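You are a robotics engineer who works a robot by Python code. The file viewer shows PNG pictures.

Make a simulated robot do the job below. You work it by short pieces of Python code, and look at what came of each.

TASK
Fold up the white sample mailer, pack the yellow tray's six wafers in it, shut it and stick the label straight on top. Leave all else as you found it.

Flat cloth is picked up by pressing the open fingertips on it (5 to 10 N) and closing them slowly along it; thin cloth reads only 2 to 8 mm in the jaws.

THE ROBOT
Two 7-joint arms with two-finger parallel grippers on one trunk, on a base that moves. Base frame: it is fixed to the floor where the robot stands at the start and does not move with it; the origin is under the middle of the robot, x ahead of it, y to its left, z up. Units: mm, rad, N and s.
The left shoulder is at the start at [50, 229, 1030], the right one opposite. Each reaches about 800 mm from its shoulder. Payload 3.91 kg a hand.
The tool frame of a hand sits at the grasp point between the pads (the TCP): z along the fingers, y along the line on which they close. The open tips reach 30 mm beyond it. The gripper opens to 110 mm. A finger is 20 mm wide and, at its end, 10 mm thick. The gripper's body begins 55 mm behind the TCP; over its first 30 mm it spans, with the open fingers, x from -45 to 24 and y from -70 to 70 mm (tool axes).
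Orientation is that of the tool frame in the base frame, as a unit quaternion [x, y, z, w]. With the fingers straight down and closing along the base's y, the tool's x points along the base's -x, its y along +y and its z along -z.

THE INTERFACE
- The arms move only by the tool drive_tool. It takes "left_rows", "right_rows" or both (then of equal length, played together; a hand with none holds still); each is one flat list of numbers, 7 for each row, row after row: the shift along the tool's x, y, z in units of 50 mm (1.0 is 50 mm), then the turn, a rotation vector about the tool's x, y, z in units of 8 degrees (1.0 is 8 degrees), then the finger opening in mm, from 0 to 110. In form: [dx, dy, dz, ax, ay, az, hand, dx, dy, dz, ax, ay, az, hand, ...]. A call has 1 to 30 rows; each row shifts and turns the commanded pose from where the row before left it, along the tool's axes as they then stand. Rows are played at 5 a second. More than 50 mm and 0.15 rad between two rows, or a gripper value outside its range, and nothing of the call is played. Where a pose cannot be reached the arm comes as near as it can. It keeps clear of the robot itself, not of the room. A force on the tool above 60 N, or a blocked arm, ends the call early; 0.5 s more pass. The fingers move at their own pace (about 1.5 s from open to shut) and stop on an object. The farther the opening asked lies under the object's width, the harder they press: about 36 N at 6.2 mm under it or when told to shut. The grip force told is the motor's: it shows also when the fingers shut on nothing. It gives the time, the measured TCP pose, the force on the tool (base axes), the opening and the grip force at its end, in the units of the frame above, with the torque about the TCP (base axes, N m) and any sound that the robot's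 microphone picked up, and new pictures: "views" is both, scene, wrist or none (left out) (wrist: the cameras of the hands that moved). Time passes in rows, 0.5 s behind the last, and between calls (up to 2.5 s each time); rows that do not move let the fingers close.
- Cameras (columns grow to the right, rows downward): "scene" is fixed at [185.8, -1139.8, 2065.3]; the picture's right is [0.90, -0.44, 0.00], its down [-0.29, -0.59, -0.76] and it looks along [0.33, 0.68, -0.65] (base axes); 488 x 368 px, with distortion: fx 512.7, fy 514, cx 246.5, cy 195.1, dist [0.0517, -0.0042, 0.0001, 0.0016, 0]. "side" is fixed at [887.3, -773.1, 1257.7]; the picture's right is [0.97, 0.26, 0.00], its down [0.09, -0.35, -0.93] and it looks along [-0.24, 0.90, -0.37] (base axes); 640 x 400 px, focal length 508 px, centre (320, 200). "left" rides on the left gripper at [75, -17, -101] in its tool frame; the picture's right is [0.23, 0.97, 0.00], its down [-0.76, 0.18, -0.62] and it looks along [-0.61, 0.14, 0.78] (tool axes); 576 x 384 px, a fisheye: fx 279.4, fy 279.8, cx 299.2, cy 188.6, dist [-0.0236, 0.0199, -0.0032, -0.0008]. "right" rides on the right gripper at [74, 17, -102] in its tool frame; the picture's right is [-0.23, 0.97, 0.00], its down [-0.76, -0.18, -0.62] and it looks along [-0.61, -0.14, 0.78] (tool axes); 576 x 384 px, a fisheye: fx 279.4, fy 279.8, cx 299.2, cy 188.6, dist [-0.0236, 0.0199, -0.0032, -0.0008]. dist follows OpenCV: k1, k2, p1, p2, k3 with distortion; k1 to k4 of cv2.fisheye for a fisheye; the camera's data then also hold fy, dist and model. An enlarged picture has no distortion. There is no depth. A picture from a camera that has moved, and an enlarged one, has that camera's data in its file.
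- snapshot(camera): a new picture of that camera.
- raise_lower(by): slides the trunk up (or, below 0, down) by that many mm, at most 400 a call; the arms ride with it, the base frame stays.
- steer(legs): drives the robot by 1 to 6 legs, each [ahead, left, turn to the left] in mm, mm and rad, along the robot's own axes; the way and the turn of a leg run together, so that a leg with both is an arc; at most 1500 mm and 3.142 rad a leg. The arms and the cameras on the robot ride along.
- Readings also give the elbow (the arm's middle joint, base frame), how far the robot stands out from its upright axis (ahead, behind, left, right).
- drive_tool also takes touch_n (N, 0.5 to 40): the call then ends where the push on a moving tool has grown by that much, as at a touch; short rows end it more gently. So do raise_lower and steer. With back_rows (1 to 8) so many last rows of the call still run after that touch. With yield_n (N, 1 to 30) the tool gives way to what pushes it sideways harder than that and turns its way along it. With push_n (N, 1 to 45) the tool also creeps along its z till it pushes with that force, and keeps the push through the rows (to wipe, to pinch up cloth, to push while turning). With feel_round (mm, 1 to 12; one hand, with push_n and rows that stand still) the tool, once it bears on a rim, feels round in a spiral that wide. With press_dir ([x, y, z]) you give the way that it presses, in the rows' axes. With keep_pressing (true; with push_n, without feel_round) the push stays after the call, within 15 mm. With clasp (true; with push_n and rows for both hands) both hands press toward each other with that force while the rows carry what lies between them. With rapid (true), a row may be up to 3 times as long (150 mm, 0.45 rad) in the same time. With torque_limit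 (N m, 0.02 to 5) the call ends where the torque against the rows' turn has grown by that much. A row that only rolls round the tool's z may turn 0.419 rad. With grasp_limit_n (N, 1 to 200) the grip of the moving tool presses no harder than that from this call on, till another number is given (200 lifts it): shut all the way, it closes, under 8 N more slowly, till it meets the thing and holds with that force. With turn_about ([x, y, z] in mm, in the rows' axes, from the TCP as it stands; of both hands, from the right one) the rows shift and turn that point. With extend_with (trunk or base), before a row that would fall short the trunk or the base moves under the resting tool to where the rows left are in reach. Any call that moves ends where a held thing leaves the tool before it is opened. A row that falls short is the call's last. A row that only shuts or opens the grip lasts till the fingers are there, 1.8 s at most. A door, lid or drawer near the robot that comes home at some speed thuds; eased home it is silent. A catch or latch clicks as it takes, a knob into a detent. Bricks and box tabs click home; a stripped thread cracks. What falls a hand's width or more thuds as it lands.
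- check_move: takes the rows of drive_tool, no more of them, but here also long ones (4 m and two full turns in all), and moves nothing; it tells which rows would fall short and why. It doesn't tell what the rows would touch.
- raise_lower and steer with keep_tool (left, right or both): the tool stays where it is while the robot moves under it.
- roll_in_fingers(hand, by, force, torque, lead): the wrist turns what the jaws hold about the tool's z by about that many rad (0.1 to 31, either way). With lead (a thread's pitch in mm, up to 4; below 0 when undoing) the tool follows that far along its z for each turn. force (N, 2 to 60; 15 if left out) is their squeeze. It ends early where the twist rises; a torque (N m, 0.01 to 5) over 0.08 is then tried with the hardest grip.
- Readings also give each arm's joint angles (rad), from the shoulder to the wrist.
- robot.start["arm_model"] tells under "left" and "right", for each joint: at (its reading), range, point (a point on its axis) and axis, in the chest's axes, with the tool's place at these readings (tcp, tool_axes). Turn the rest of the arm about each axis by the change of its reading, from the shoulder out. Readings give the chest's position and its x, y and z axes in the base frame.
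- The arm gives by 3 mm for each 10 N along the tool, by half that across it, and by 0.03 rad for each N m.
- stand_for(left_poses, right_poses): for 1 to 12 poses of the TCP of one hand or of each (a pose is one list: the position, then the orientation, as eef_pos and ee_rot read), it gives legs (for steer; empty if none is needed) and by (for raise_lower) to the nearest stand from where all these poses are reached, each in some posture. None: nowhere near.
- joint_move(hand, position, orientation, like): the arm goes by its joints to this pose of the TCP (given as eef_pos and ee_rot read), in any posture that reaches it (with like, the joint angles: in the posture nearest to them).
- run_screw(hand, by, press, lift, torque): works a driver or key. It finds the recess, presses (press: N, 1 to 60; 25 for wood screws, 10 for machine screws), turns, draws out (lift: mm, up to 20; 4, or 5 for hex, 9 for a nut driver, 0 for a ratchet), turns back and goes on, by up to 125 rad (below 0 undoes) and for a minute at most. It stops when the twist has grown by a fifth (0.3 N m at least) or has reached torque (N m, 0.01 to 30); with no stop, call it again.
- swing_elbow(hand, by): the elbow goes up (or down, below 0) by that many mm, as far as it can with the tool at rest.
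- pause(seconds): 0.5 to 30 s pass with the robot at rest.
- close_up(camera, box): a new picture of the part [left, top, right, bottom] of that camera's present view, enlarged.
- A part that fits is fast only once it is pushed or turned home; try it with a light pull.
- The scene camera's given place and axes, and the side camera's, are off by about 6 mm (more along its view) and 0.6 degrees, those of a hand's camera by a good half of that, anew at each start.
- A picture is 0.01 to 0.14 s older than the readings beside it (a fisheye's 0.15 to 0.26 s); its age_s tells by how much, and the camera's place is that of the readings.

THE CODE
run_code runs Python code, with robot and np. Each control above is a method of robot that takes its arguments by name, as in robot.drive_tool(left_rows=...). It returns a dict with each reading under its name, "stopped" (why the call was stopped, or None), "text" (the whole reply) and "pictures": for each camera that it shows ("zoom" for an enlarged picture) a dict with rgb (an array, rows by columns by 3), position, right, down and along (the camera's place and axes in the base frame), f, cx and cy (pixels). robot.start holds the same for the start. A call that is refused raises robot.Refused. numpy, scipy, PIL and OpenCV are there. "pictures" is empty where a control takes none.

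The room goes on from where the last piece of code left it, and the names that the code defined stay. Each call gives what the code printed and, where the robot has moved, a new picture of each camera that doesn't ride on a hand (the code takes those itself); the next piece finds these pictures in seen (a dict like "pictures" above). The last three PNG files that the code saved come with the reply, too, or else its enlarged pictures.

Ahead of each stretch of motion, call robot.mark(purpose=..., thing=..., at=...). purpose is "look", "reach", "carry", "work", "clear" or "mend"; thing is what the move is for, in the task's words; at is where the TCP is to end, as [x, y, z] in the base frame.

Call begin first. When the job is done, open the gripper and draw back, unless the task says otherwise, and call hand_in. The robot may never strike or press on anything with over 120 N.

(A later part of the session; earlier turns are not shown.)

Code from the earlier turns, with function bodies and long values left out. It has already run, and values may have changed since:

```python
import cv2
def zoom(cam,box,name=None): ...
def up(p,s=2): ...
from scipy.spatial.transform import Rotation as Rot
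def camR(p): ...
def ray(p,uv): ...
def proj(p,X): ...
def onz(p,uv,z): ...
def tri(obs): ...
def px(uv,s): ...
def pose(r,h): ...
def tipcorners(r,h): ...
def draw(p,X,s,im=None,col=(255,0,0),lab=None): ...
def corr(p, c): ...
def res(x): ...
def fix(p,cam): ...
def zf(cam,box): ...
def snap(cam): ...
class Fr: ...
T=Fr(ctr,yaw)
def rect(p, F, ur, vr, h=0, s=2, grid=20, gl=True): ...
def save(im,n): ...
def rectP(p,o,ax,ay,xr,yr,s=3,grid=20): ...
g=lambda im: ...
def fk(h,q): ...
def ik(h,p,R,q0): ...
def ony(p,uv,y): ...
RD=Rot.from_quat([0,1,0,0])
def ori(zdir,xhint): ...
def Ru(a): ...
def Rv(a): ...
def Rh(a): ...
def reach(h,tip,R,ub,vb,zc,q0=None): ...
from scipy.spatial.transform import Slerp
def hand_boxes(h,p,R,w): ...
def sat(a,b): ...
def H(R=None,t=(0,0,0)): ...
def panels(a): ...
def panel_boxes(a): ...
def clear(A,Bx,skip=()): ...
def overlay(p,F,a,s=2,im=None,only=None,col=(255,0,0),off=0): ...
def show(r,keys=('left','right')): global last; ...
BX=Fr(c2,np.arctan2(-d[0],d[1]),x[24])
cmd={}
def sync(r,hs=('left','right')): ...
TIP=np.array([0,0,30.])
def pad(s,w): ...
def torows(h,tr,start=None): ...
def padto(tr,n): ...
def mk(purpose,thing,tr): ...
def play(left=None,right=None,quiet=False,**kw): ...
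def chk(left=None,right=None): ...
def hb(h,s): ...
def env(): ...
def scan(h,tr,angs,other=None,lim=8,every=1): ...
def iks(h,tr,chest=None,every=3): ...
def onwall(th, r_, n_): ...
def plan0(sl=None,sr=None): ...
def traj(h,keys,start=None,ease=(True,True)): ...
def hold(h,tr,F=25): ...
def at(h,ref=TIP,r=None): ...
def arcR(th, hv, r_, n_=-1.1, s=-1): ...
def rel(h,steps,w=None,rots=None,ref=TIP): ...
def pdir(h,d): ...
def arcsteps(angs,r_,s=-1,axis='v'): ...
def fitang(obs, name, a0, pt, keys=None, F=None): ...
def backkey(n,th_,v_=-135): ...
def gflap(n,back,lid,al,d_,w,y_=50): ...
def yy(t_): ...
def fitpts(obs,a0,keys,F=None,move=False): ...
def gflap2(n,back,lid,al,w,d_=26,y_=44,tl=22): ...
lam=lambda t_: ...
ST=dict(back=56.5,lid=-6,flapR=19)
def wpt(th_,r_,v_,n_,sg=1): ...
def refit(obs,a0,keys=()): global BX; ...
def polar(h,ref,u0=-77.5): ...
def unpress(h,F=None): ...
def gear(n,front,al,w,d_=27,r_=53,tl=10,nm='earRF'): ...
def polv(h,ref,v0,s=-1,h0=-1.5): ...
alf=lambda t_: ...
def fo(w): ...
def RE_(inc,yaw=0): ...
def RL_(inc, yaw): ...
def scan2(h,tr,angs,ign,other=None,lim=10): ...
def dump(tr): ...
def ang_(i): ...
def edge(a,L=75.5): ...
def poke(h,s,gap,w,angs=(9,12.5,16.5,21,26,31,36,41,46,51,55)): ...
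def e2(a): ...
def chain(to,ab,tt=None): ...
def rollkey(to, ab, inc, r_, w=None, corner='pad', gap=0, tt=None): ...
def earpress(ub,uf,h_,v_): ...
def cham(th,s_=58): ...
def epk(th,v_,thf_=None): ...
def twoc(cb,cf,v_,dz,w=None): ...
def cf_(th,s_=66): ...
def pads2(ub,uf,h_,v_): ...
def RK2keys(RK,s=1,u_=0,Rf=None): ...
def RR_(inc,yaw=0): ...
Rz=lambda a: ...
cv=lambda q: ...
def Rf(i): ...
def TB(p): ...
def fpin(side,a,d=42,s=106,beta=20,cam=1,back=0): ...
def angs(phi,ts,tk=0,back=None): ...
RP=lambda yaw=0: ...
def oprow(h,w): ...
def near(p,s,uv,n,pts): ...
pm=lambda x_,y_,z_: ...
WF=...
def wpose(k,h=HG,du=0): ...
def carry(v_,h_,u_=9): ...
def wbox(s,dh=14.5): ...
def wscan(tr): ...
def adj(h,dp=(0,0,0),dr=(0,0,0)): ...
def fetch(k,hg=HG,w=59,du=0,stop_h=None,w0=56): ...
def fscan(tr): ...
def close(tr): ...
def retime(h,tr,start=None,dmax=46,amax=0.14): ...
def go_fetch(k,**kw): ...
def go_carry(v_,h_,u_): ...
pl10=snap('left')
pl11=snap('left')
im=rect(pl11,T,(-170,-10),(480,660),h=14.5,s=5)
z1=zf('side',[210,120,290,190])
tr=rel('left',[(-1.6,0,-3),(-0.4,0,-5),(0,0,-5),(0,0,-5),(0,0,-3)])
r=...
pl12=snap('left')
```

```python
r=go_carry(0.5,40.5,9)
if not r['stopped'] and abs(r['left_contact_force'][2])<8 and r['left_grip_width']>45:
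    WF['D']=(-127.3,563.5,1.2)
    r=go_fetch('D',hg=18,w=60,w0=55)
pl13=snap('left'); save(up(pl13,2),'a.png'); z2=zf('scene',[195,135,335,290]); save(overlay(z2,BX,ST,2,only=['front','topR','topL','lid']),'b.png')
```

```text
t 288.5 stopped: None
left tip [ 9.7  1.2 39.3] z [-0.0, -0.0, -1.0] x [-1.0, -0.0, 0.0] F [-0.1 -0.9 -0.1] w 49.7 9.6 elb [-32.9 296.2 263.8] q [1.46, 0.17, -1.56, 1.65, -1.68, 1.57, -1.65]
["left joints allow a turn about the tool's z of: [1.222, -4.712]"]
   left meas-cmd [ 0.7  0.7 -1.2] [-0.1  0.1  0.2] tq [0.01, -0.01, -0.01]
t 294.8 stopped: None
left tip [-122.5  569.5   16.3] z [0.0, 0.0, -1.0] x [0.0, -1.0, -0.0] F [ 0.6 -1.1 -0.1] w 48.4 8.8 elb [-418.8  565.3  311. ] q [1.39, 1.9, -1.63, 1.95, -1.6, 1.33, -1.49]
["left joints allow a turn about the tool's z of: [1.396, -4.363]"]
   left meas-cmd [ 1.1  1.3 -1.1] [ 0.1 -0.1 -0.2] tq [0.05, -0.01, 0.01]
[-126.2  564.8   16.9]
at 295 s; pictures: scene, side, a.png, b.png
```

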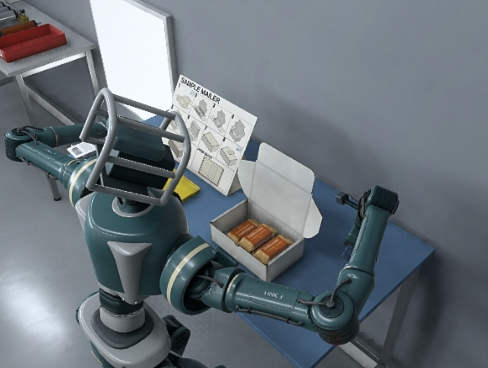

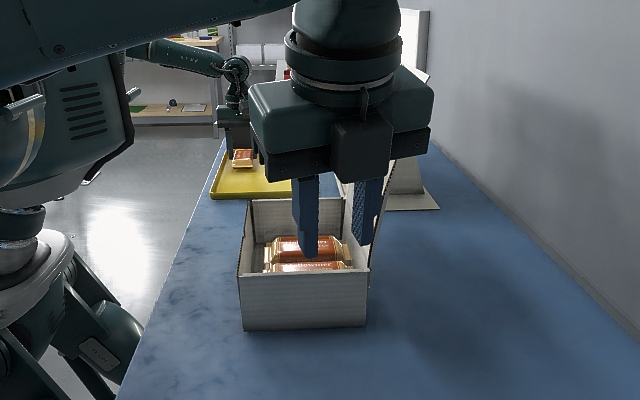

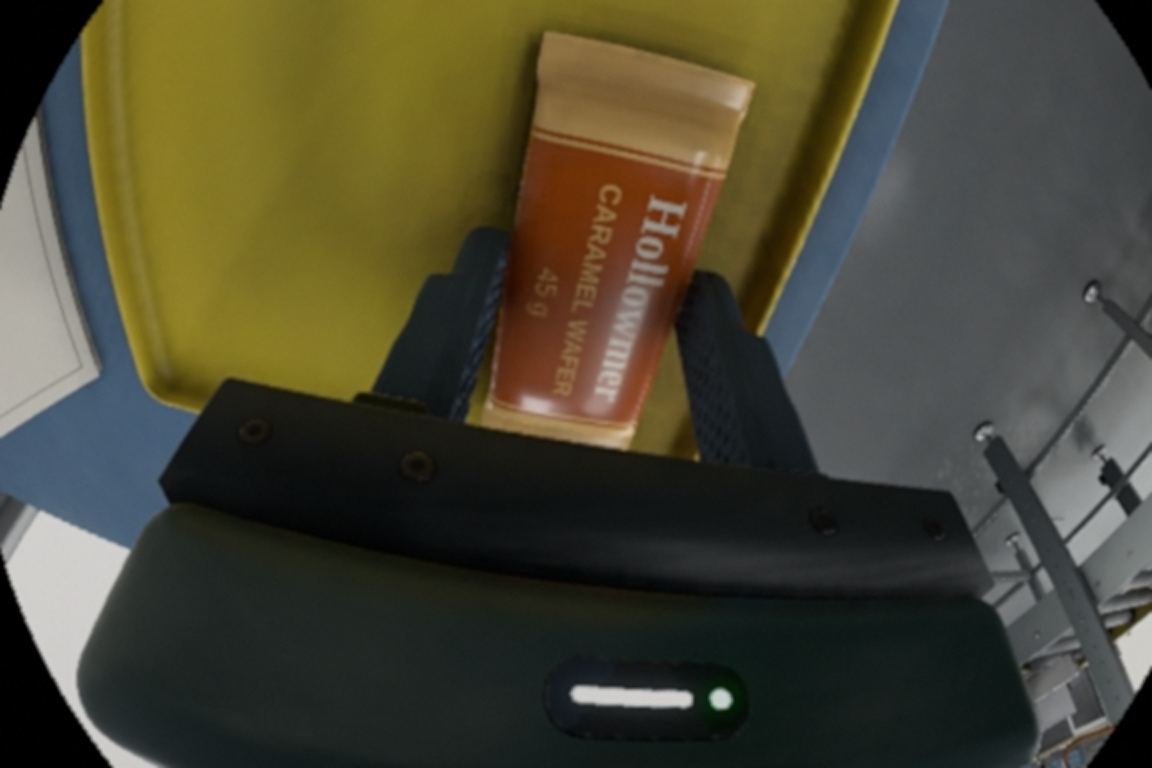

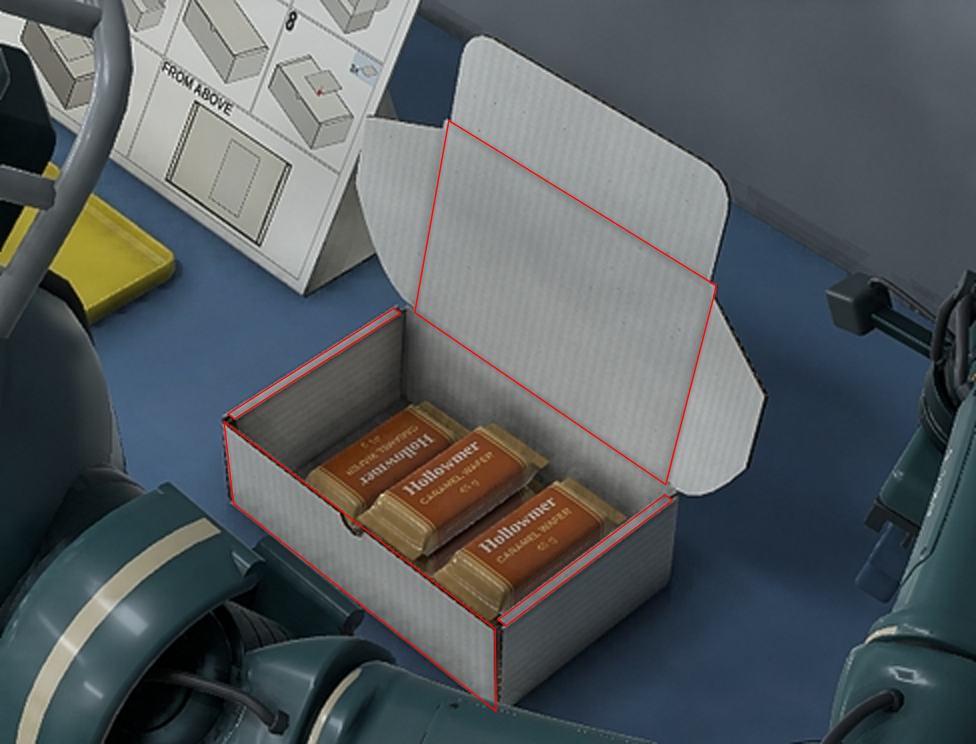

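```python
r=go_carry(68,40,8.5)
pl14=snap('left'); save(up(pl14,2),'a.png'); save(rect(pl14,BX,(-90,90),(-130,130),h=37,s=3.5),'b.png')
```

```text
t 299.4 stopped: None
left tip [ 9.9 68.9 41.8] z [-0.0, -0.0, -1.0] x [-1.0, 0.0, 0.0] F [ 0.5 -0.1  1.3] w 48.4 8.9 elb [-49.7 360.6 255. ] q [1.43, 0.39, -1.52, 1.82, -1.7, 1.6, -1.7]
["left joints allow a turn about the tool's z of: [1.222, -4.712]"]
   left meas-cmd [1.4 1.  1.8] [-0.1  0.  -0. ] tq [0.08, 0.05, -0.03]
at 299 s; pictures: scene, side, a.png, b.png
```

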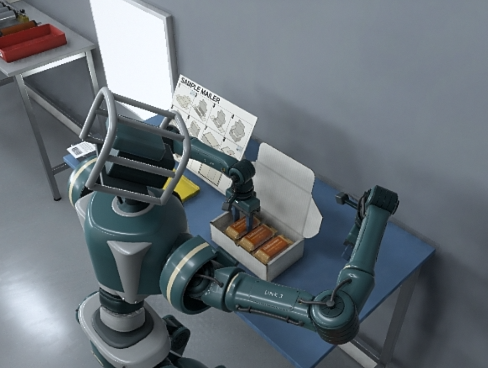

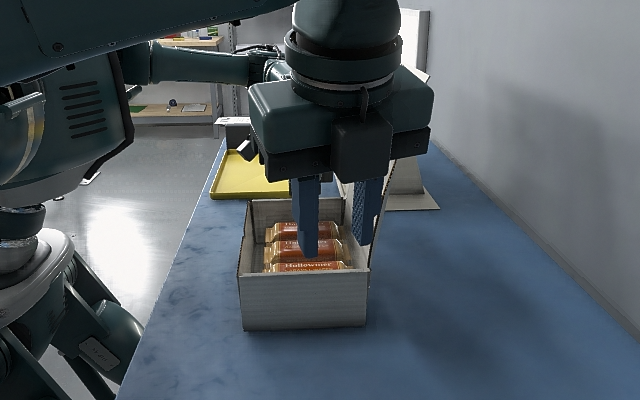

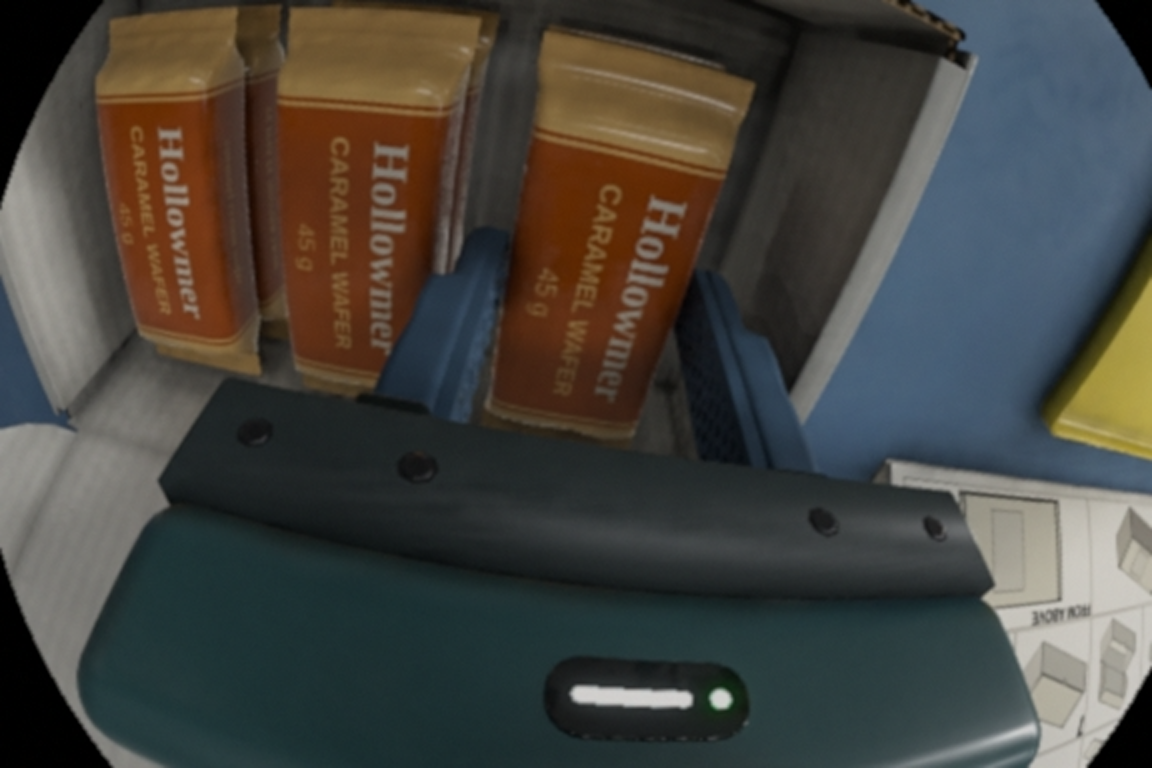

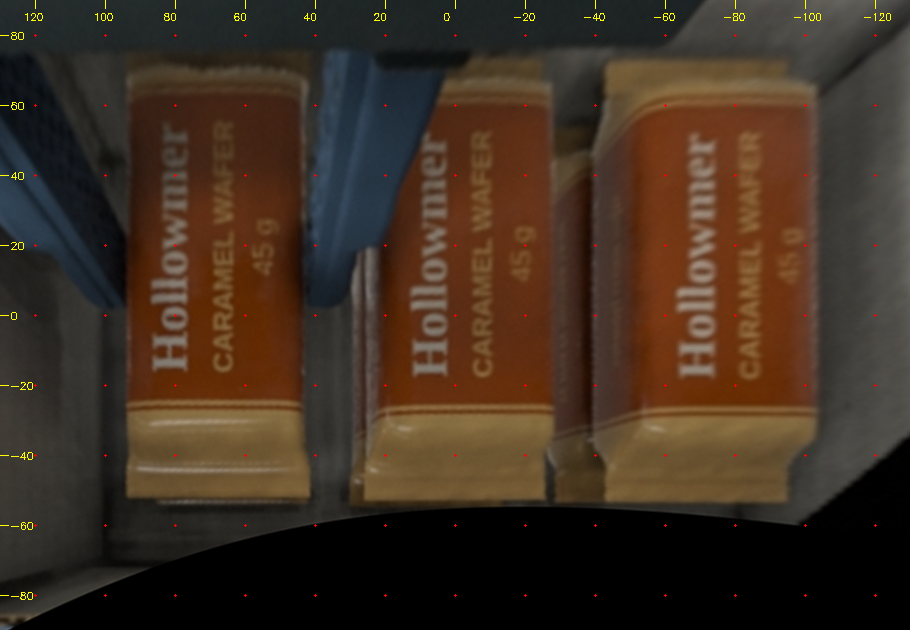

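```python
def simik(h,tr,ch,q=None,show_=()):
    q=np.array(last[h+'_joint angles']) if q is None else q; A=np.array(last['chest axes']); E=[];Q=[];Wr=[];El=[]
    for i,(p,R,w) in enumerate(tr):
        q,e=ik(h,A@(p-ch),A@R.as_matrix(),q); E.append(e);Q.append(q); f_=fk(h,q)[2]; Wr.append(T.l(ch+A.T@f_[5])); El.append(T.l(ch+A.T@f_[3]))
        if i in show_: print(' ',i,np.round(q,2).tolist(),round(e,1),'elbow',El[-1],'wrist',Wr[-1])
    return np.array(E),np.array(Q),np.array(Wr),np.array(El)
c0=np.array(last['chest position']); print(T.l(c0),[ (k,last[k]) for k in last if 'trunk' in k or 'stand' in k])
PHI0=180-ST['back']-ST['lid']
def ang2(phi,ts,back):
    a=angs(phi,ts,0,back); return a
def flapkeys(side,beta,s=98,d=42,phi_end=46):
    t0=ST['flapR'] if side=='R' else 0
    K=[(PHI0,t0,ST['back']),(99,(t0+96)/2,ST['back']),(90,96,ST['back']),(68,97,88),(phi_end,96,89)]
    return [fpin(side,ang2(*k),d=d,s=s,beta=beta,cam=-1) for k in K],fpin(side,ang2(*K[0]),d=d,s=s,beta=beta,cam=-1,back=45)
for step,beta in ((60,15),(80,15),(80,25),(100,15)):
    for h,side in (('right','R'),('left','L')):
        K,pre=flapkeys(side,beta); keys=[(3,at(h)+[0,0,70],BX.R.inv()*cmd[h][1],30),(16,*pre,30),(3,*K[0],30)]+[(6,*k,0) for k in K[1:]]
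        tr=traj(h,keys); print(step,beta,h); E,Q,Wr,El=simik(h,tr,c0+T.R.apply([-step,0,0]),show_=(18,21,33,45)); print('  maxerr',E[18:].max().round(1),'maxdq',np.abs(np.diff(Q[18:],axis=0)).max().round(2))
```

```text
[-391.3   33.8  297.5] [('trunk travel left (down, up)', [-379.0, 124.0]), ('stands out', [482.0, 295.0, 382.0, 580.0])]
60 15 right
  18 [2.02, 0.53, -1.98, 1.07, -0.88, 1.6, -0.73] 0.0 elbow [-150.3 -337.4  411.1] wrist [ 125.1 -218.8  432.3]
  21 [1.97, 0.55, -2.0, 1.17, -0.91, 1.5, -0.69] 0.0 elbow [-147.9 -344.   396.5] wrist [ 120.1 -207.9  388.9]
  33 [2.36, 0.47, -2.31, 1.79, -1.17, 1.06, 1.12] 0.0 elbow [-192.9 -322.8  488.5] wrist [  -9.4 -106.7  388.4]
  45 [2.24, 0.34, -2.53, 2.48, -2.64, 1.33, 2.57] 6.9 elbow [-159.5 -288.2  468. ] wrist [-195.  -104.8  232.4]
  maxerr 6.9 maxdq 0.16
60 15 left
  18 [1.7, 0.34, -1.33, 0.85, -1.32, 1.88, -0.91] 0.0 elbow [-105.   347.9  340.5] wrist [155.8 224.1 424.6]
  21 [1.62, 0.39, -1.34, 0.98, -1.33, 1.8, -0.86] 0.0 elbow [-106.2  360.2  316.2] wrist [147.2 212.3 382. ]
  33 [1.74, 0.45, -1.49, 1.71, -1.66, 1.65, 1.37] 0.0 elbow [-117.1  379.5  347.3] wrist [-12.5 100.6 388.4]
  45 [1.63, 0.43, -1.89, 2.38, -2.67, 1.81, 2.1] 0.0 elbow [-110.6  373.7  307.1] wrist [-204.3   97.8  233.1]
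  maxerr 0.0 maxdq 0.19
80 15 right
  18 [1.98, 0.46, -1.97, 0.92, -0.89, 1.64, -0.79] 0.0 elbow [-157.5 -317.6  405. ] wrist [ 125.1 -218.8  432.3]
  21 [1.94, 0.49, -1.99, 1.03, -0.91, 1.53, -0.75] 0.0 elbow [-156.2 -326.4  390.5] wrist [ 120.1 -207.9  388.9]
  33 [2.32, 0.44, -2.31, 1.7, -1.16, 1.07, 1.07] 0.0 elbow [-203.8 -315.7  482.8] wrist [  -9.4 -106.7  388.4]
  45 [2.18, 0.45, -2.48, 2.45, -2.68, 1.33, 2.44] 0.0 elbow [-179.9 -318.6  448. ] wrist [-201.2 -109.5  233.1]
  maxerr 0.0 maxdq 0.16
80 15 left
  18 [1.72, 0.25, -1.34, 0.64, -1.36, 1.9, -1.03] 0.0 elbow [-118.9  318.2  346.4] wrist [155.8 224.1 424.6]
  21 [1.63, 0.31, -1.34, 0.81, -1.36, 1.82, -0.95] 0.0 elbow [-119.6  336.3  320. ] wrist [147.2 212.3 382. ]
  33 [1.72, 0.43, -1.48, 1.63, -1.68, 1.65, 1.31] 0.0 elbow [-133.4  372.1  342.8] wrist [-12.5 100.6 388.4]
  45 [1.6, 0.46, -1.85, 2.32, -2.7, 1.76, 2.03] 0.0 elbow [-133.9  382.4  299.5] wrist [-204.3   97.8  233.1]
  maxerr 0.0 maxdq 0.2
80 25 right
  18 [1.98, 0.6, -1.94, 1.05, -0.83, 1.51, -0.8] 0.0 elbow [-175.7 -356.8  396. ] wrist [ 107.8 -259.8  419.8]
  21 [1.92, 0.61, -1.95, 1.13, -0.85, 1.41, -0.77] 0.0 elbow [-171.4 -358.3  381.8] wrist [ 105.7 -242.   378.6]
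  33 [2.38, 0.46, -2.35, 1.87, -1.38, 0.95, 1.29] 0.0 elbow [-216.7 -319.6  494.7] wrist [ -45.3 -103.4  375.3]
  45 [2.09, 0.33, -2.54, 2.45, -2.83, 1.57, 2.59] 2.0 elbow [-156.8 -286.1  431.3] wrist [-217.7 -103.8  200.1]
  maxerr 2.0 maxdq 0.19
80 25 left
  18 [1.66, 0.36, -1.27, 0.74, -1.26, 1.83, -1.01] 0.0 elbow [-125.1  353.   329.6] wrist [152.  267.5 409.1]
  21 [1.58, 0.39, -1.28, 0.88, -1.27, 1.74, -0.95] 0.0 elbow [-126.6  362.8  305.1] wrist [144.  248.3 369.1]
  33 [1.7, 0.46, -1.48, 1.78, -1.86, 1.63, 1.42] 0.0 elbow [-136.2  381.3  337.3] wrist [-48.3  96.3 375.3]
  45 [1.69, 0.34, -2.07, 2.32, -2.83, 1.84, 2.23] 0.0 elbow [-123.4  349.7  322.7] wrist [-221.    93.7  198.8]
  maxerr 0.0 maxdq 0.21
100 15 right
  18 [1.94, 0.37, -1.96, 0.74, -0.89, 1.69, -0.87] 0.0 elbow [-164.1 -292.5  396.4] wrist [ 125.1 -218.8  432.3]
  21 [1.89, 0.42, -1.97, 0.87, -0.91, 1.58, -0.82] 0.0 elbow [-164.3 -305.3  382.5] wrist [ 120.1 -207.9  388.9]
  33 [2.28, 0.42, -2.29, 1.61, -1.15, 1.09, 1.02] 0.0 elbow [-214.  -309.2  475. ] wrist [  -9.4 -106.7  388.4]
  45 [2.17, 0.47, -2.47, 2.38, -2.68, 1.27, 2.39] 0.0 elbow [-200.1 -324.1  443.6] wrist [-201.2 -109.5  233.1]
  maxerr 0.0 maxdq 0.16
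100 15 left
  18 [1.76, 0.03, -1.37, 0.2, -1.43, 1.93, -1.27] 0.0 elbow [-136.5  252.7  360.2] wrist [155.8 224.1 424.6]
  21 [1.65, 0.2, -1.34, 0.58, -1.4, 1.84, -1.07] 0.0 elbow [-133.9  303.3  326.3] wrist [147.2 212.3 382. ]
  33 [1.7, 0.4, -1.46, 1.54, -1.7, 1.65, 1.25] 0.0 elbow [-149.6  363.5  338.2] wrist [-12.5 100.6 388.4]
  45 [1.57, 0.48, -1.81, 2.27, -2.71, 1.71, 1.96] 0.0 elbow [-156.7  388.8  291.7] wrist [-204.3   97.8  233.1]
  maxerr 0.0 maxdq 0.22
at 299 s; pictures: none, as the robot has not moved
```

```python
s0=oprow('left',55); p0=at('left')-[1.4,1,1.8]
tr=s0+traj('left',[(2,p0+[-1,1,46],RD,55),(8,(10,225,200),Rh(50)*Ru(-6)*RD,32)],start=s0[0])
fscan(tr); torows('left',tr); chk(left=tr)
mk('clear','wafer',tr); r=play(left=tr)
if not r['stopped']:
    robot.mark(purpose='reach',thing='lid side flaps of the mailer',at=[round(float(v_)) for v_ in pose(r,'left')[0]+T.R.apply([-85,0,0])])
    r=robot.steer(legs=[[-85,0,0]]); show(r); sync(r); print(T.l(r['chest position']))
z1=zf('side',[200,40,460,350]); z2=zf('scene',[195,135,335,290]); save(overlay(z1,BX,ST,2,only=['lid','tuck','flapL','flapR','front','outR']),'a.png'); save(overlay(z2,BX,ST,2,only=['front','topR','topL','lid','tuck','flapL','flapR']),'b.png')
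pl15=snap('left'); pr15=snap('right'); o_=['lid','tuck','flapL','flapR','front','topL','topR']
save(np.hstack([overlay(pl15,BX,ST,1.4,only=o_),overlay(pr15,BX,ST,1.4,only=o_)]),'c.png')
```

```text
0 [(8.0, 'F+', 'inL')]
every row is in reach
t 302.3 stopped: None
left tip [  9.3 225.3 200.8] z [0.08, -0.07, -0.99] x [-0.64, -0.77, 0.0] F [ 0.3  0.3 -0.8] w 33.4 0.0 elb [-129.3  491.5  321.6] q [1.67, 0.9, -1.27, 2.02, -1.39, 1.79, -1.09]
["left joints allow a turn about the tool's z of: [1.92, -4.189]"]
   left meas-cmd [-0.6  0.3  0.8] [-0.   0.1 -0.1] tq [-0.02, -0.0, 0.02]
t 304.6 stopped: None
left tip [-73.8 226.2 201.2] z [0.08, -0.06, -0.99] x [-0.65, -0.76, -0.0] F [-0.2 -0.3 -0.6] w 33.3 0.1 elb [-215.9  493.3  322.6] q [1.67, 0.9, -1.27, 2.02, -1.39, 1.79, -1.09]
right tip [ -67.4 -320.3  216. ] z [0.0, 0.27, -0.96] x [-0.26, 0.93, 0.26] F [ 0.2 -0.1  1. ] w 33.6 0.1 elb [-333.7 -481.5  360.6] q [2.22, 1.25, -1.95, 1.69, -1.1, 1.67, -1.39]
[-477.    34.3  296.3]
at 305 s; pictures: scene, side, a.png, b.png, c.png
```

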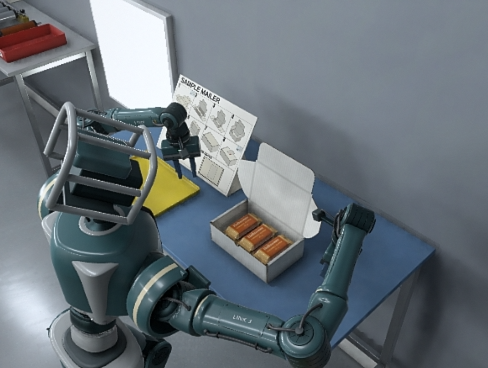

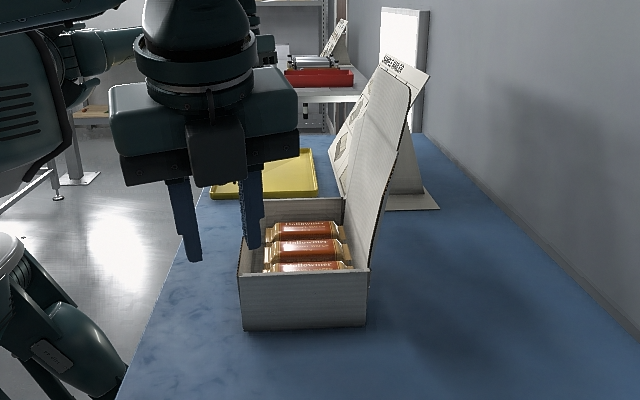

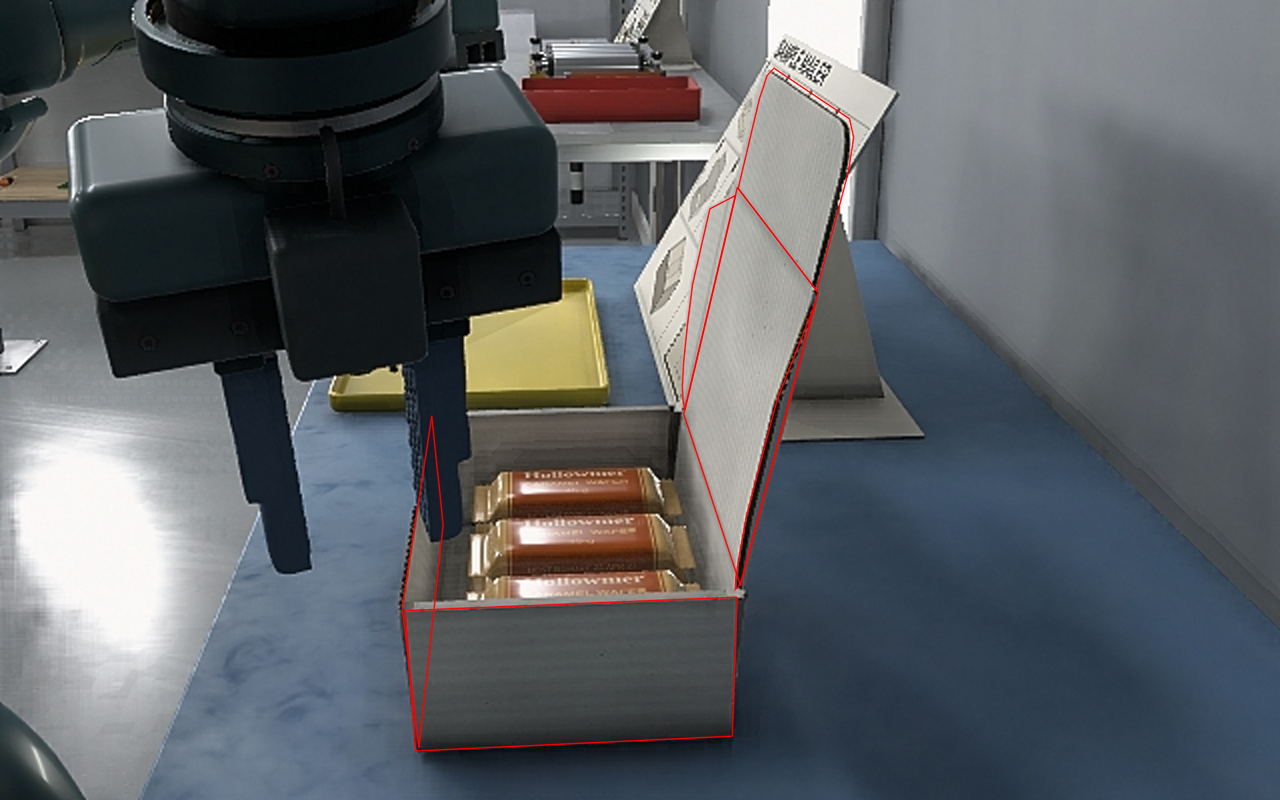

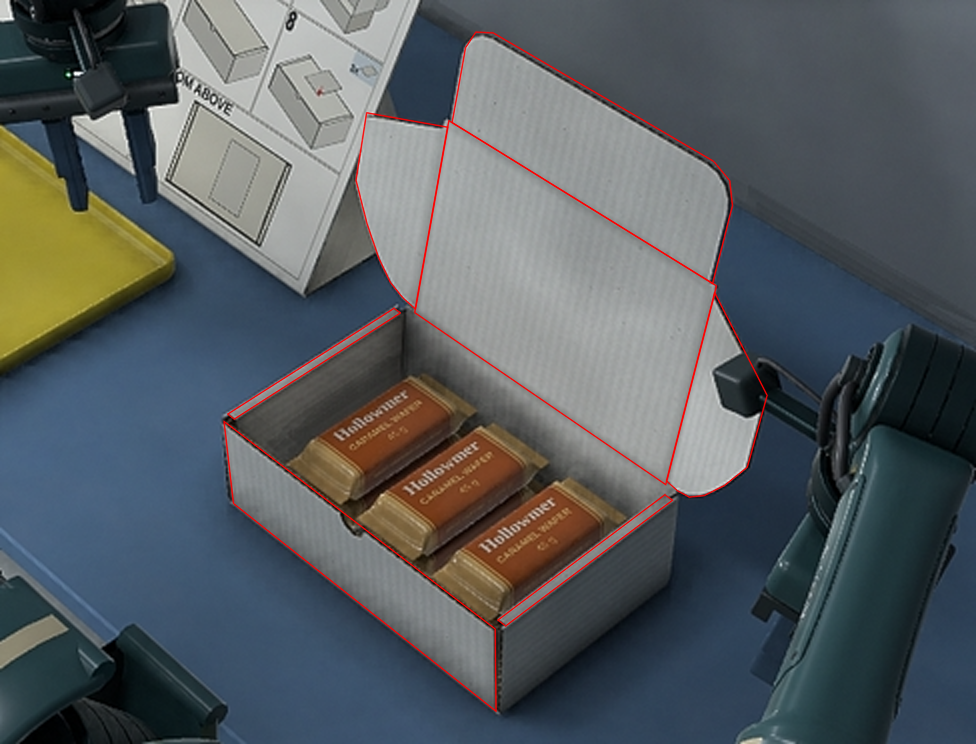

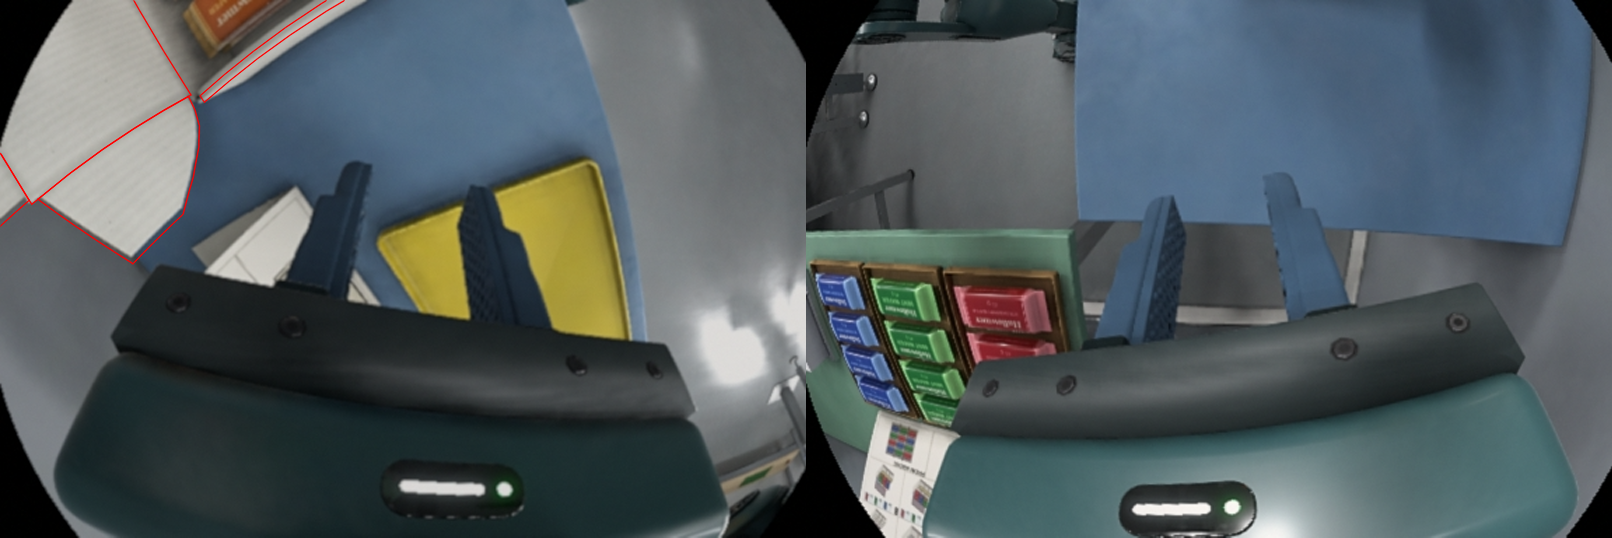

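```python
z3=zf('side',[330,55,460,195]); z4=zf('side',[320,170,440,290]); z5=zf('scene',[245,135,330,245])
o_=['lid','tuck','flapL','flapR','back']
save(np.hstack([up(z3,2)[:,300:1000],overlay(z3,BX,ST,2,only=o_)[:,300:1000]]),'a.png')
save(np.hstack([up(z4,2)[:,300:1000],overlay(z4,BX,ST,2,only=o_)[:,300:1000]]),'b.png')
save(np.hstack([up(z5,2.5)[:,200:1020],overlay(z5,BX,ST,2.5,only=o_)[:,200:1020]]),'c.png')
```

```text
at 305 s; pictures: a.png, b.png, c.png
```

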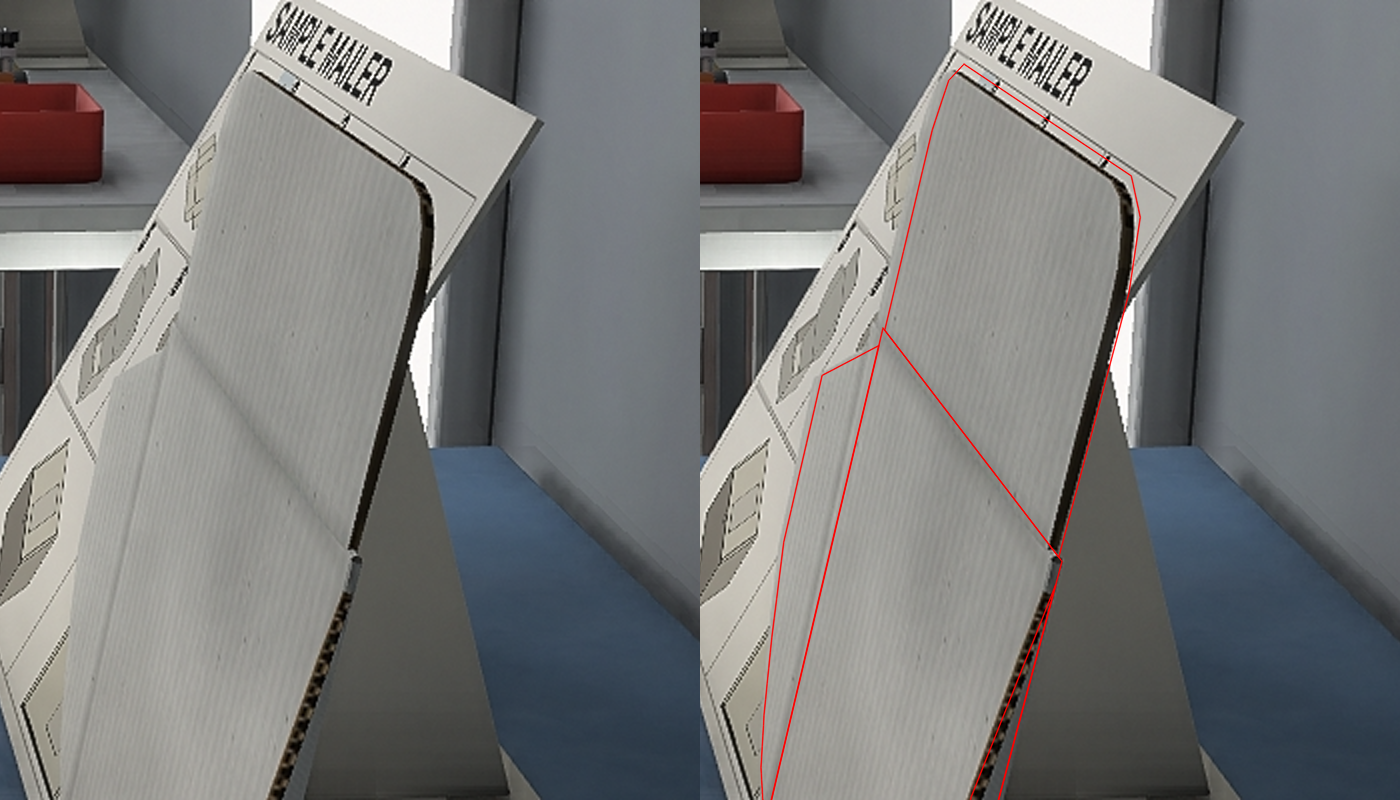

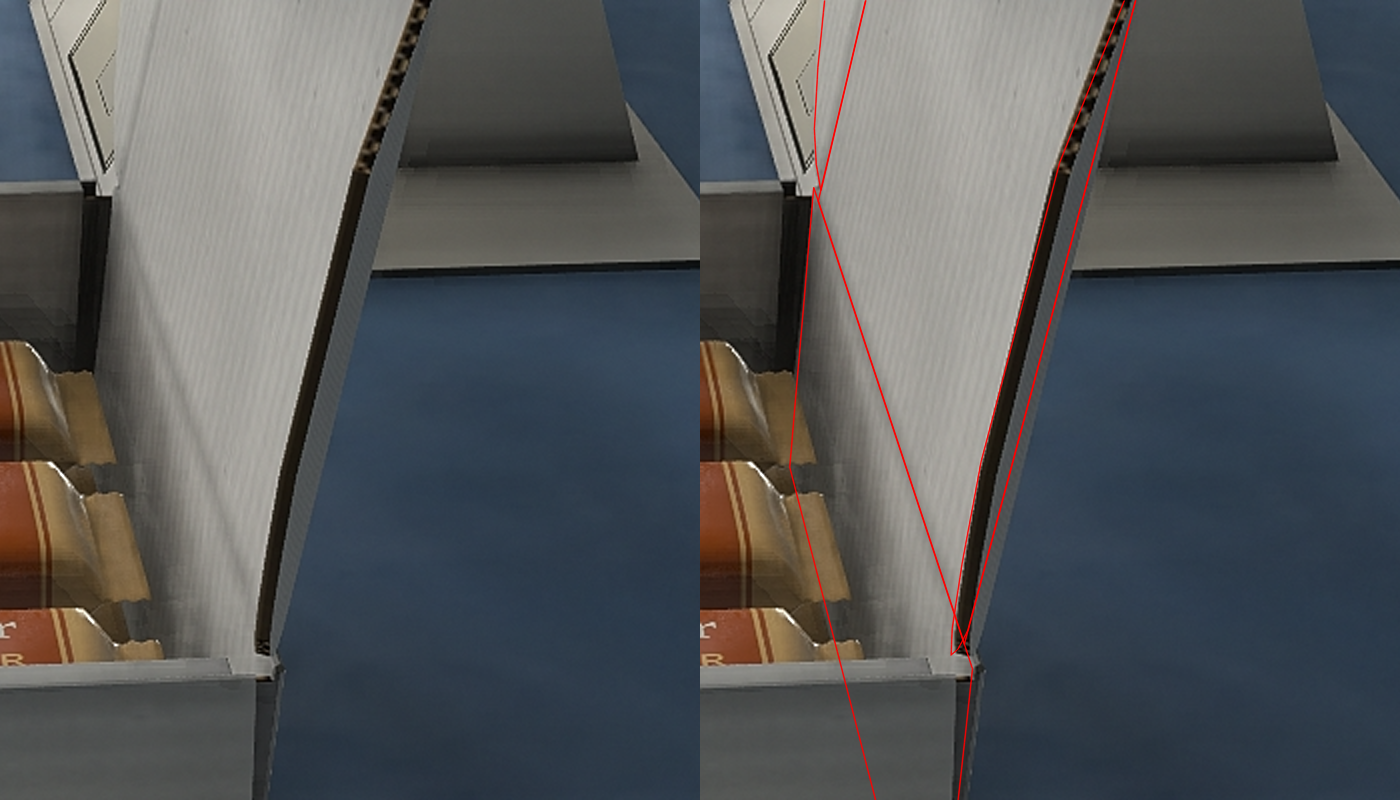

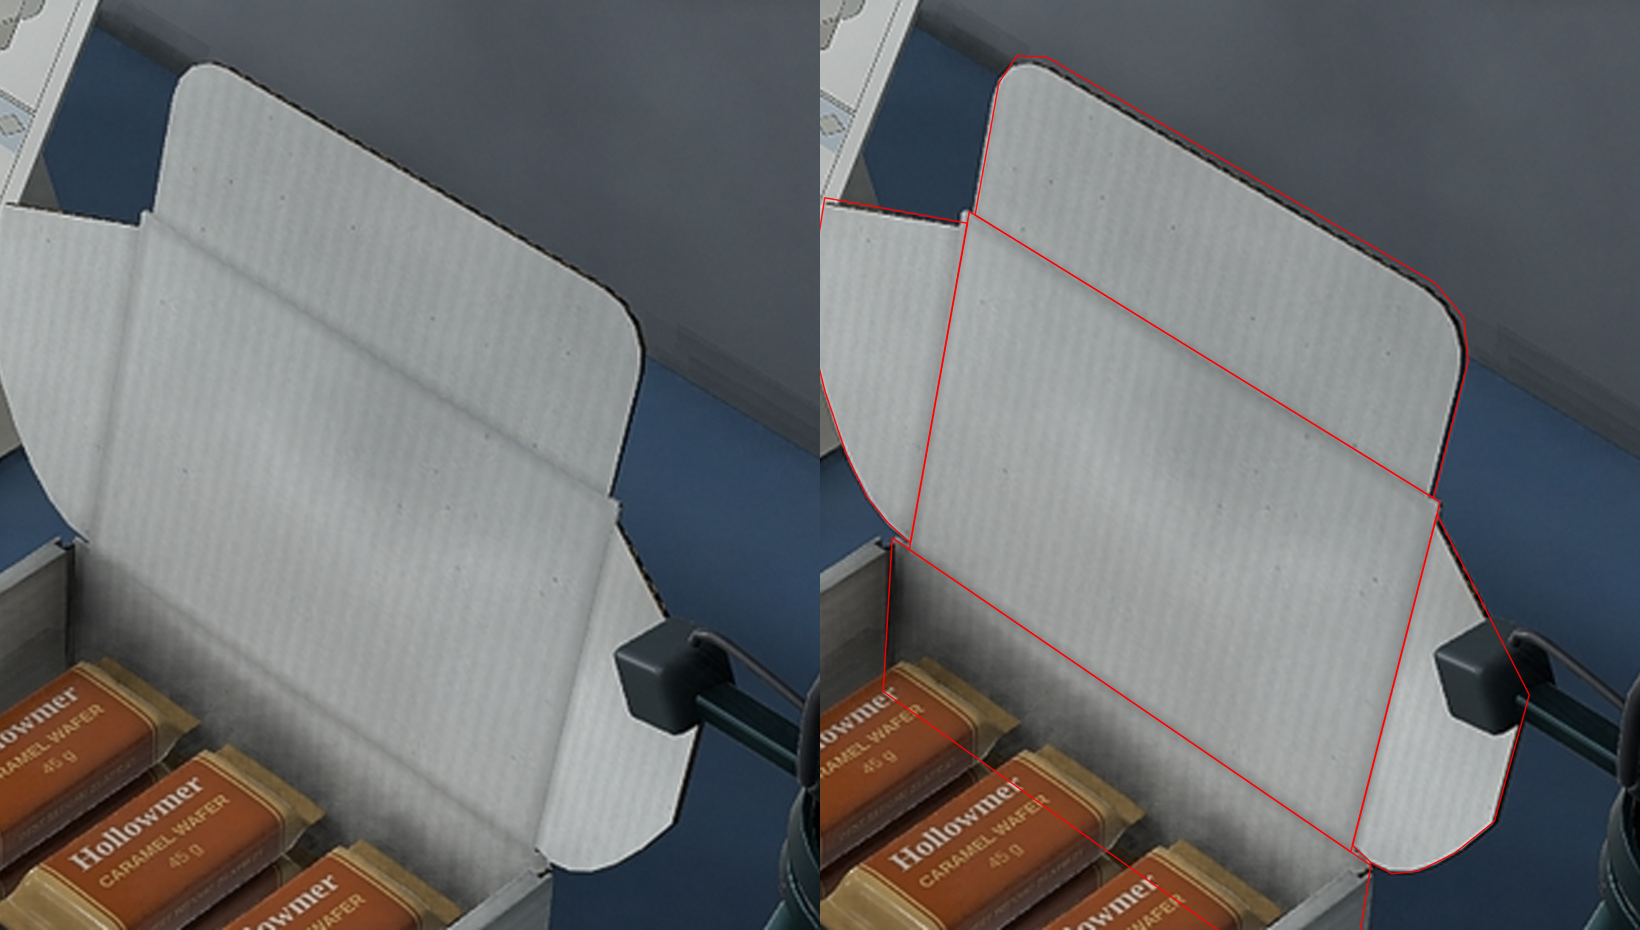

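```python
ST.update(back=85.5,lid=-6.4,flapR=19); PHI0=180-ST['back']-ST['lid']
FP=dict(d=42,s=98,beta=15,cam=-1)
trs={}
for h,side in (('right','R'),('left','L')):
    P0,R0=fpin(side,ST,**FP); Pp,_=fpin(side,ST,back=44,**FP); sg=1 if h=='left' else -1
    Rc=BX.R.inv()*cmd[h][1]; Rm=Slerp([0,1],Rot.concatenate([Rc,R0]))(0.7)
    trs[h]=retime(h,traj(h,[(5,Pp+[-42,sg*28,14],Rm,28),(3,Pp,R0,26),(4,P0,R0,26)]))
scan('left',trs['left'],ST,other=trs['right'],lim=14); print('--'); scan('right',trs['right'],ST,other=trs['left'],lim=14)
chk(**trs); [torows(h,t_) for h,t_ in trs.items()]; print({h:len(t_) for h,t_ in trs.items()})
def foldseq(n1=13,n2=9,phi_end=46,th=96,a0=None):
    a0=a0 or ST; A=[]; ph0=180-a0['back']-a0['lid']; sm=lambda x: x*x*(3-2*x)*0.45+x*0.55
    for i in range(1,n1+n2+1):
        f=sm(min(1,i/n1)); x=np.clip((i-n1+5)/(n2+5),0,1); k=sm(x)
        phi=ph0+(phi_end-ph0)*k; b_=a0['back']+(88.5-a0['back'])*k
        A.append(dict(a0,back=b_,lid=180-phi-b_,flapL=a0['flapL']+(th-a0['flapL'])*f,flapR=a0['flapR']+(th-a0['flapR'])*f))
    return A
def tos(P,R,w): return (BX.w(P-R.apply(TIP)),BX.R*R,w)
FA=foldseq(); print([(round(180-a['back']-a['lid']),round(a['flapL'])) for a in FA])
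fold={h:[tos(*fpin(s_,a,**FP),0) for a in FA] for h,s_ in (('right','R'),('left','L'))}
for h in fold:
    o='left' if h=='right' else 'right'
    for i,s in enumerate(fold[h]):
        c_=[q for q in clear(hb(h,(s[0],s[1],3)),[b for b in panel_boxes(FA[i]) if not b[0].startswith('flap')]+env()+[('o_'+b_[0],)+b_[1:] for b_ in hb(o,fold[o][i])]) if q[0]<20]
        if c_ and i%3==0: print(h,i,c_[:3])
    try: torows(h,fold[h],start=trs[h][-1])
    except AssertionError as e: print(e)
chk(left=trs['left']+fold['left'],right=trs['right']+fold['right'])
```

```text
7 [(11.5, 'f+', 'flapL'), (11.5, 'f+', 'flapL'), (11.5, 'f-', 'flapL'), (11.5, 'f-', 'flapL')]
8 [(10.8, 'f+', 'flapL'), (10.8, 'f+', 'flapL'), (10.8, 'f+', 'flapL'), (12.2, 'f-', 'flapL'), (12.2, 'f-', 'flapL')]
9 [(10.9, 'f+', 'flapL'), (10.9, 'f+', 'flapL'), (10.9, 'f+', 'flapL'), (10.9, 'f+', 'flapL'), (12.1, 'f-', 'flapL')]
10 [(11.3, 'F+', 'flapL'), (11.3, 'F+', 'flapL'), (11.3, 'F+', 'flapL'), (11.3, 'f+', 'flapL'), (11.3, 'f+', 'flapL')]
11 [(8.0, 'cam', 'tuck'), (11.5, 'F+', 'flapL'), (11.5, 'F+', 'flapL'), (11.5, 'F+', 'flapL'), (11.5, 'F-', 'flapL')]
--
7 [(11.5, 'f+', 'flapR'), (11.5, 'f+', 'flapR'), (11.5, 'f-', 'flapR'), (11.5, 'f-', 'flapR')]
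8 [(11.4, 'f+', 'flapR'), (11.4, 'f+', 'flapR'), (11.4, 'f+', 'flapR'), (11.6, 'f-', 'flapR'), (11.6, 'f-', 'flapR')]
9 [(11.4, 'f+', 'flapR'), (11.4, 'f+', 'flapR'), (11.4, 'f+', 'flapR'), (11.4, 'f+', 'flapR'), (11.6, 'f-', 'flapR')]
10 [(11.5, 'F+', 'flapR'), (11.5, 'F+', 'flapR'), (11.5, 'F+', 'flapR'), (11.5, 'F-', 'flapR'), (11.5, 'F-', 'flapR')]
11 [(7.8, 'cam', 'tuck'), (11.5, 'F+', 'flapR'), (11.5, 'F+', 'flapR'), (11.5, 'F+', 'flapR'), (11.5, 'F-', 'flapR')]
every row is in reach
{'right': 12, 'left': 12}
Traceback (most recent call last):
  File "code167", line 18, in <module>
    FA=foldseq(); print([(round(180-a['back']-a['lid']),round(a['flapL'])) for a in FA])
  File "code167", line 15, in foldseq
    A.append(dict(a0,back=b_,lid=180-phi-b_,flapL=a0['flapL']+(th-a0['flapL'])*f,flapR=a0['flapR']+(th-a0['flapR'])*f))
                                                  ~~^^^^^^^^^
KeyError: 'flapL'
at 305 s; pictures: scene, side
```

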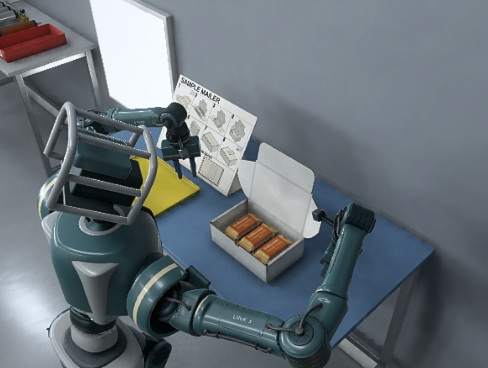

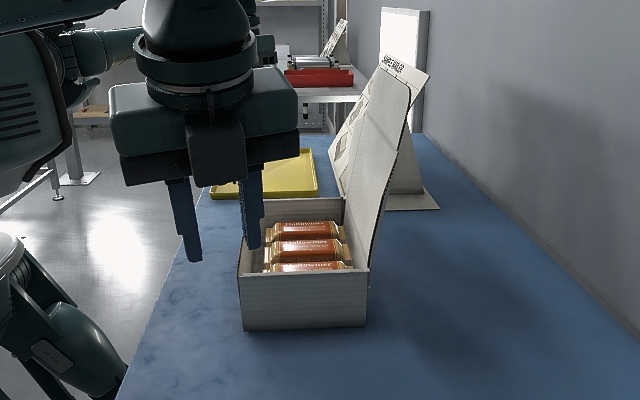

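```python
ST.update(flapL=0,tuck=0)
FP=dict(d=45,s=103,beta=16,cam=-1)
trs={}
for h,side in (('right','R'),('left','L')):
    P0,R0=fpin(side,ST,**FP); Pp,_=fpin(side,ST,back=40,**FP); sg=1 if h=='left' else -1
    Rc=BX.R.inv()*cmd[h][1]; Rm=Slerp([0,1],Rot.concatenate([Rc,R0]))(0.7)
    trs[h]=retime(h,traj(h,[(5,Pp+[-42,sg*28,14],Rm,28),(3,Pp,R0,26),(4,P0,R0,26)]))
def tos(P,R,w): return (BX.w(P-R.apply(TIP)),BX.R*R,w)
FA=foldseq(); print([(round(180-a['back']-a['lid']),round(a['flapL'])) for a in FA])
fold={h:[tos(*fpin(s_,a,**FP),0) for a in FA] for h,s_ in (('right','R'),('left','L'))}
for h in fold:
    o='left' if h=='right' else 'right'
    for i,s in enumerate(fold[h]):
        c_=[q for q in clear(hb(h,(s[0],s[1],3)),[b for b in panel_boxes(FA[i]) if not b[0].startswith('flap')]+env()+[('o_'+b_[0],)+b_[1:] for b_ in hb(o,fold[o][i])]) if q[0]<24]
        if c_ and i%3==0: print(h,i,c_[:3])
    try: torows(h,fold[h],start=trs[h][-1])
    except AssertionError as e: print(e)
chk(left=trs['left']+fold['left'],right=trs['right']+fold['right'])
def drawhand(p,h,s,sc,im=None):
    im=up(p,sc).copy() if im is None else im
    for n,c,M,e in hb(h,s):
        V=np.array([[i,j,k] for i in(-1,1) for j in(-1,1) for k in(-1,1)])*e@M.T+c; uv=(proj(p,BX.w(V))+.5)*sc-.5
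        for a in range(8):
            for b in range(a+1,8):
                if bin(a^b).count('1')==1: cv2.line(im,tuple(np.round(uv[a]).astype(int)),tuple(np.round(uv[b]).astype(int)),(0,255,0),1)
    return im
zz=zf('scene',[130,80,230,190]); save(drawhand(zz,'left',cmd['left'],2),'a.png')
```

```text
[(101, 5), (101, 11), (101, 18), (101, 26), (101, 35), (101, 43), (101, 53), (101, 61), (98, 70), (95, 78), (92, 85), (87, 91), (83, 96), (78, 96), (73, 96), (69, 96), (64, 96), (60, 96), (55, 96), (52, 96), (49, 96), (46, 96)]
right 0 [(14.8, 'cam', 'tuck')]
right 3 [(14.5, 'cam', 'tuck')]
right 6 [(14.2, 'cam', 'tuck')]
right 9 [(13.9, 'cam', 'tuck')]
right 12 [(13.6, 'cam', 'tuck')]
right 15 [(13.6, 'cam', 'tuck')]
right 18 [(13.6, 'cam', 'tuck')]
right 21 [(13.6, 'cam', 'tuck')]
left 0 [(15.0, 'cam', 'tuck')]
left 3 [(14.7, 'cam', 'tuck')]
left 6 [(14.3, 'cam', 'tuck')]
left 9 [(13.9, 'cam', 'tuck')]
left 12 [(13.6, 'cam', 'tuck')]
left 15 [(13.6, 'cam', 'tuck')]
left 18 [(13.6, 'cam', 'tuck')]
left 21 [(13.6, 'cam', 'tuck')]
('left', 5, np.float64(8.283207900272314), np.float64(0.15565445258022817))
every row is in reach
at 305 s; pictures: scene, side, a.png
```

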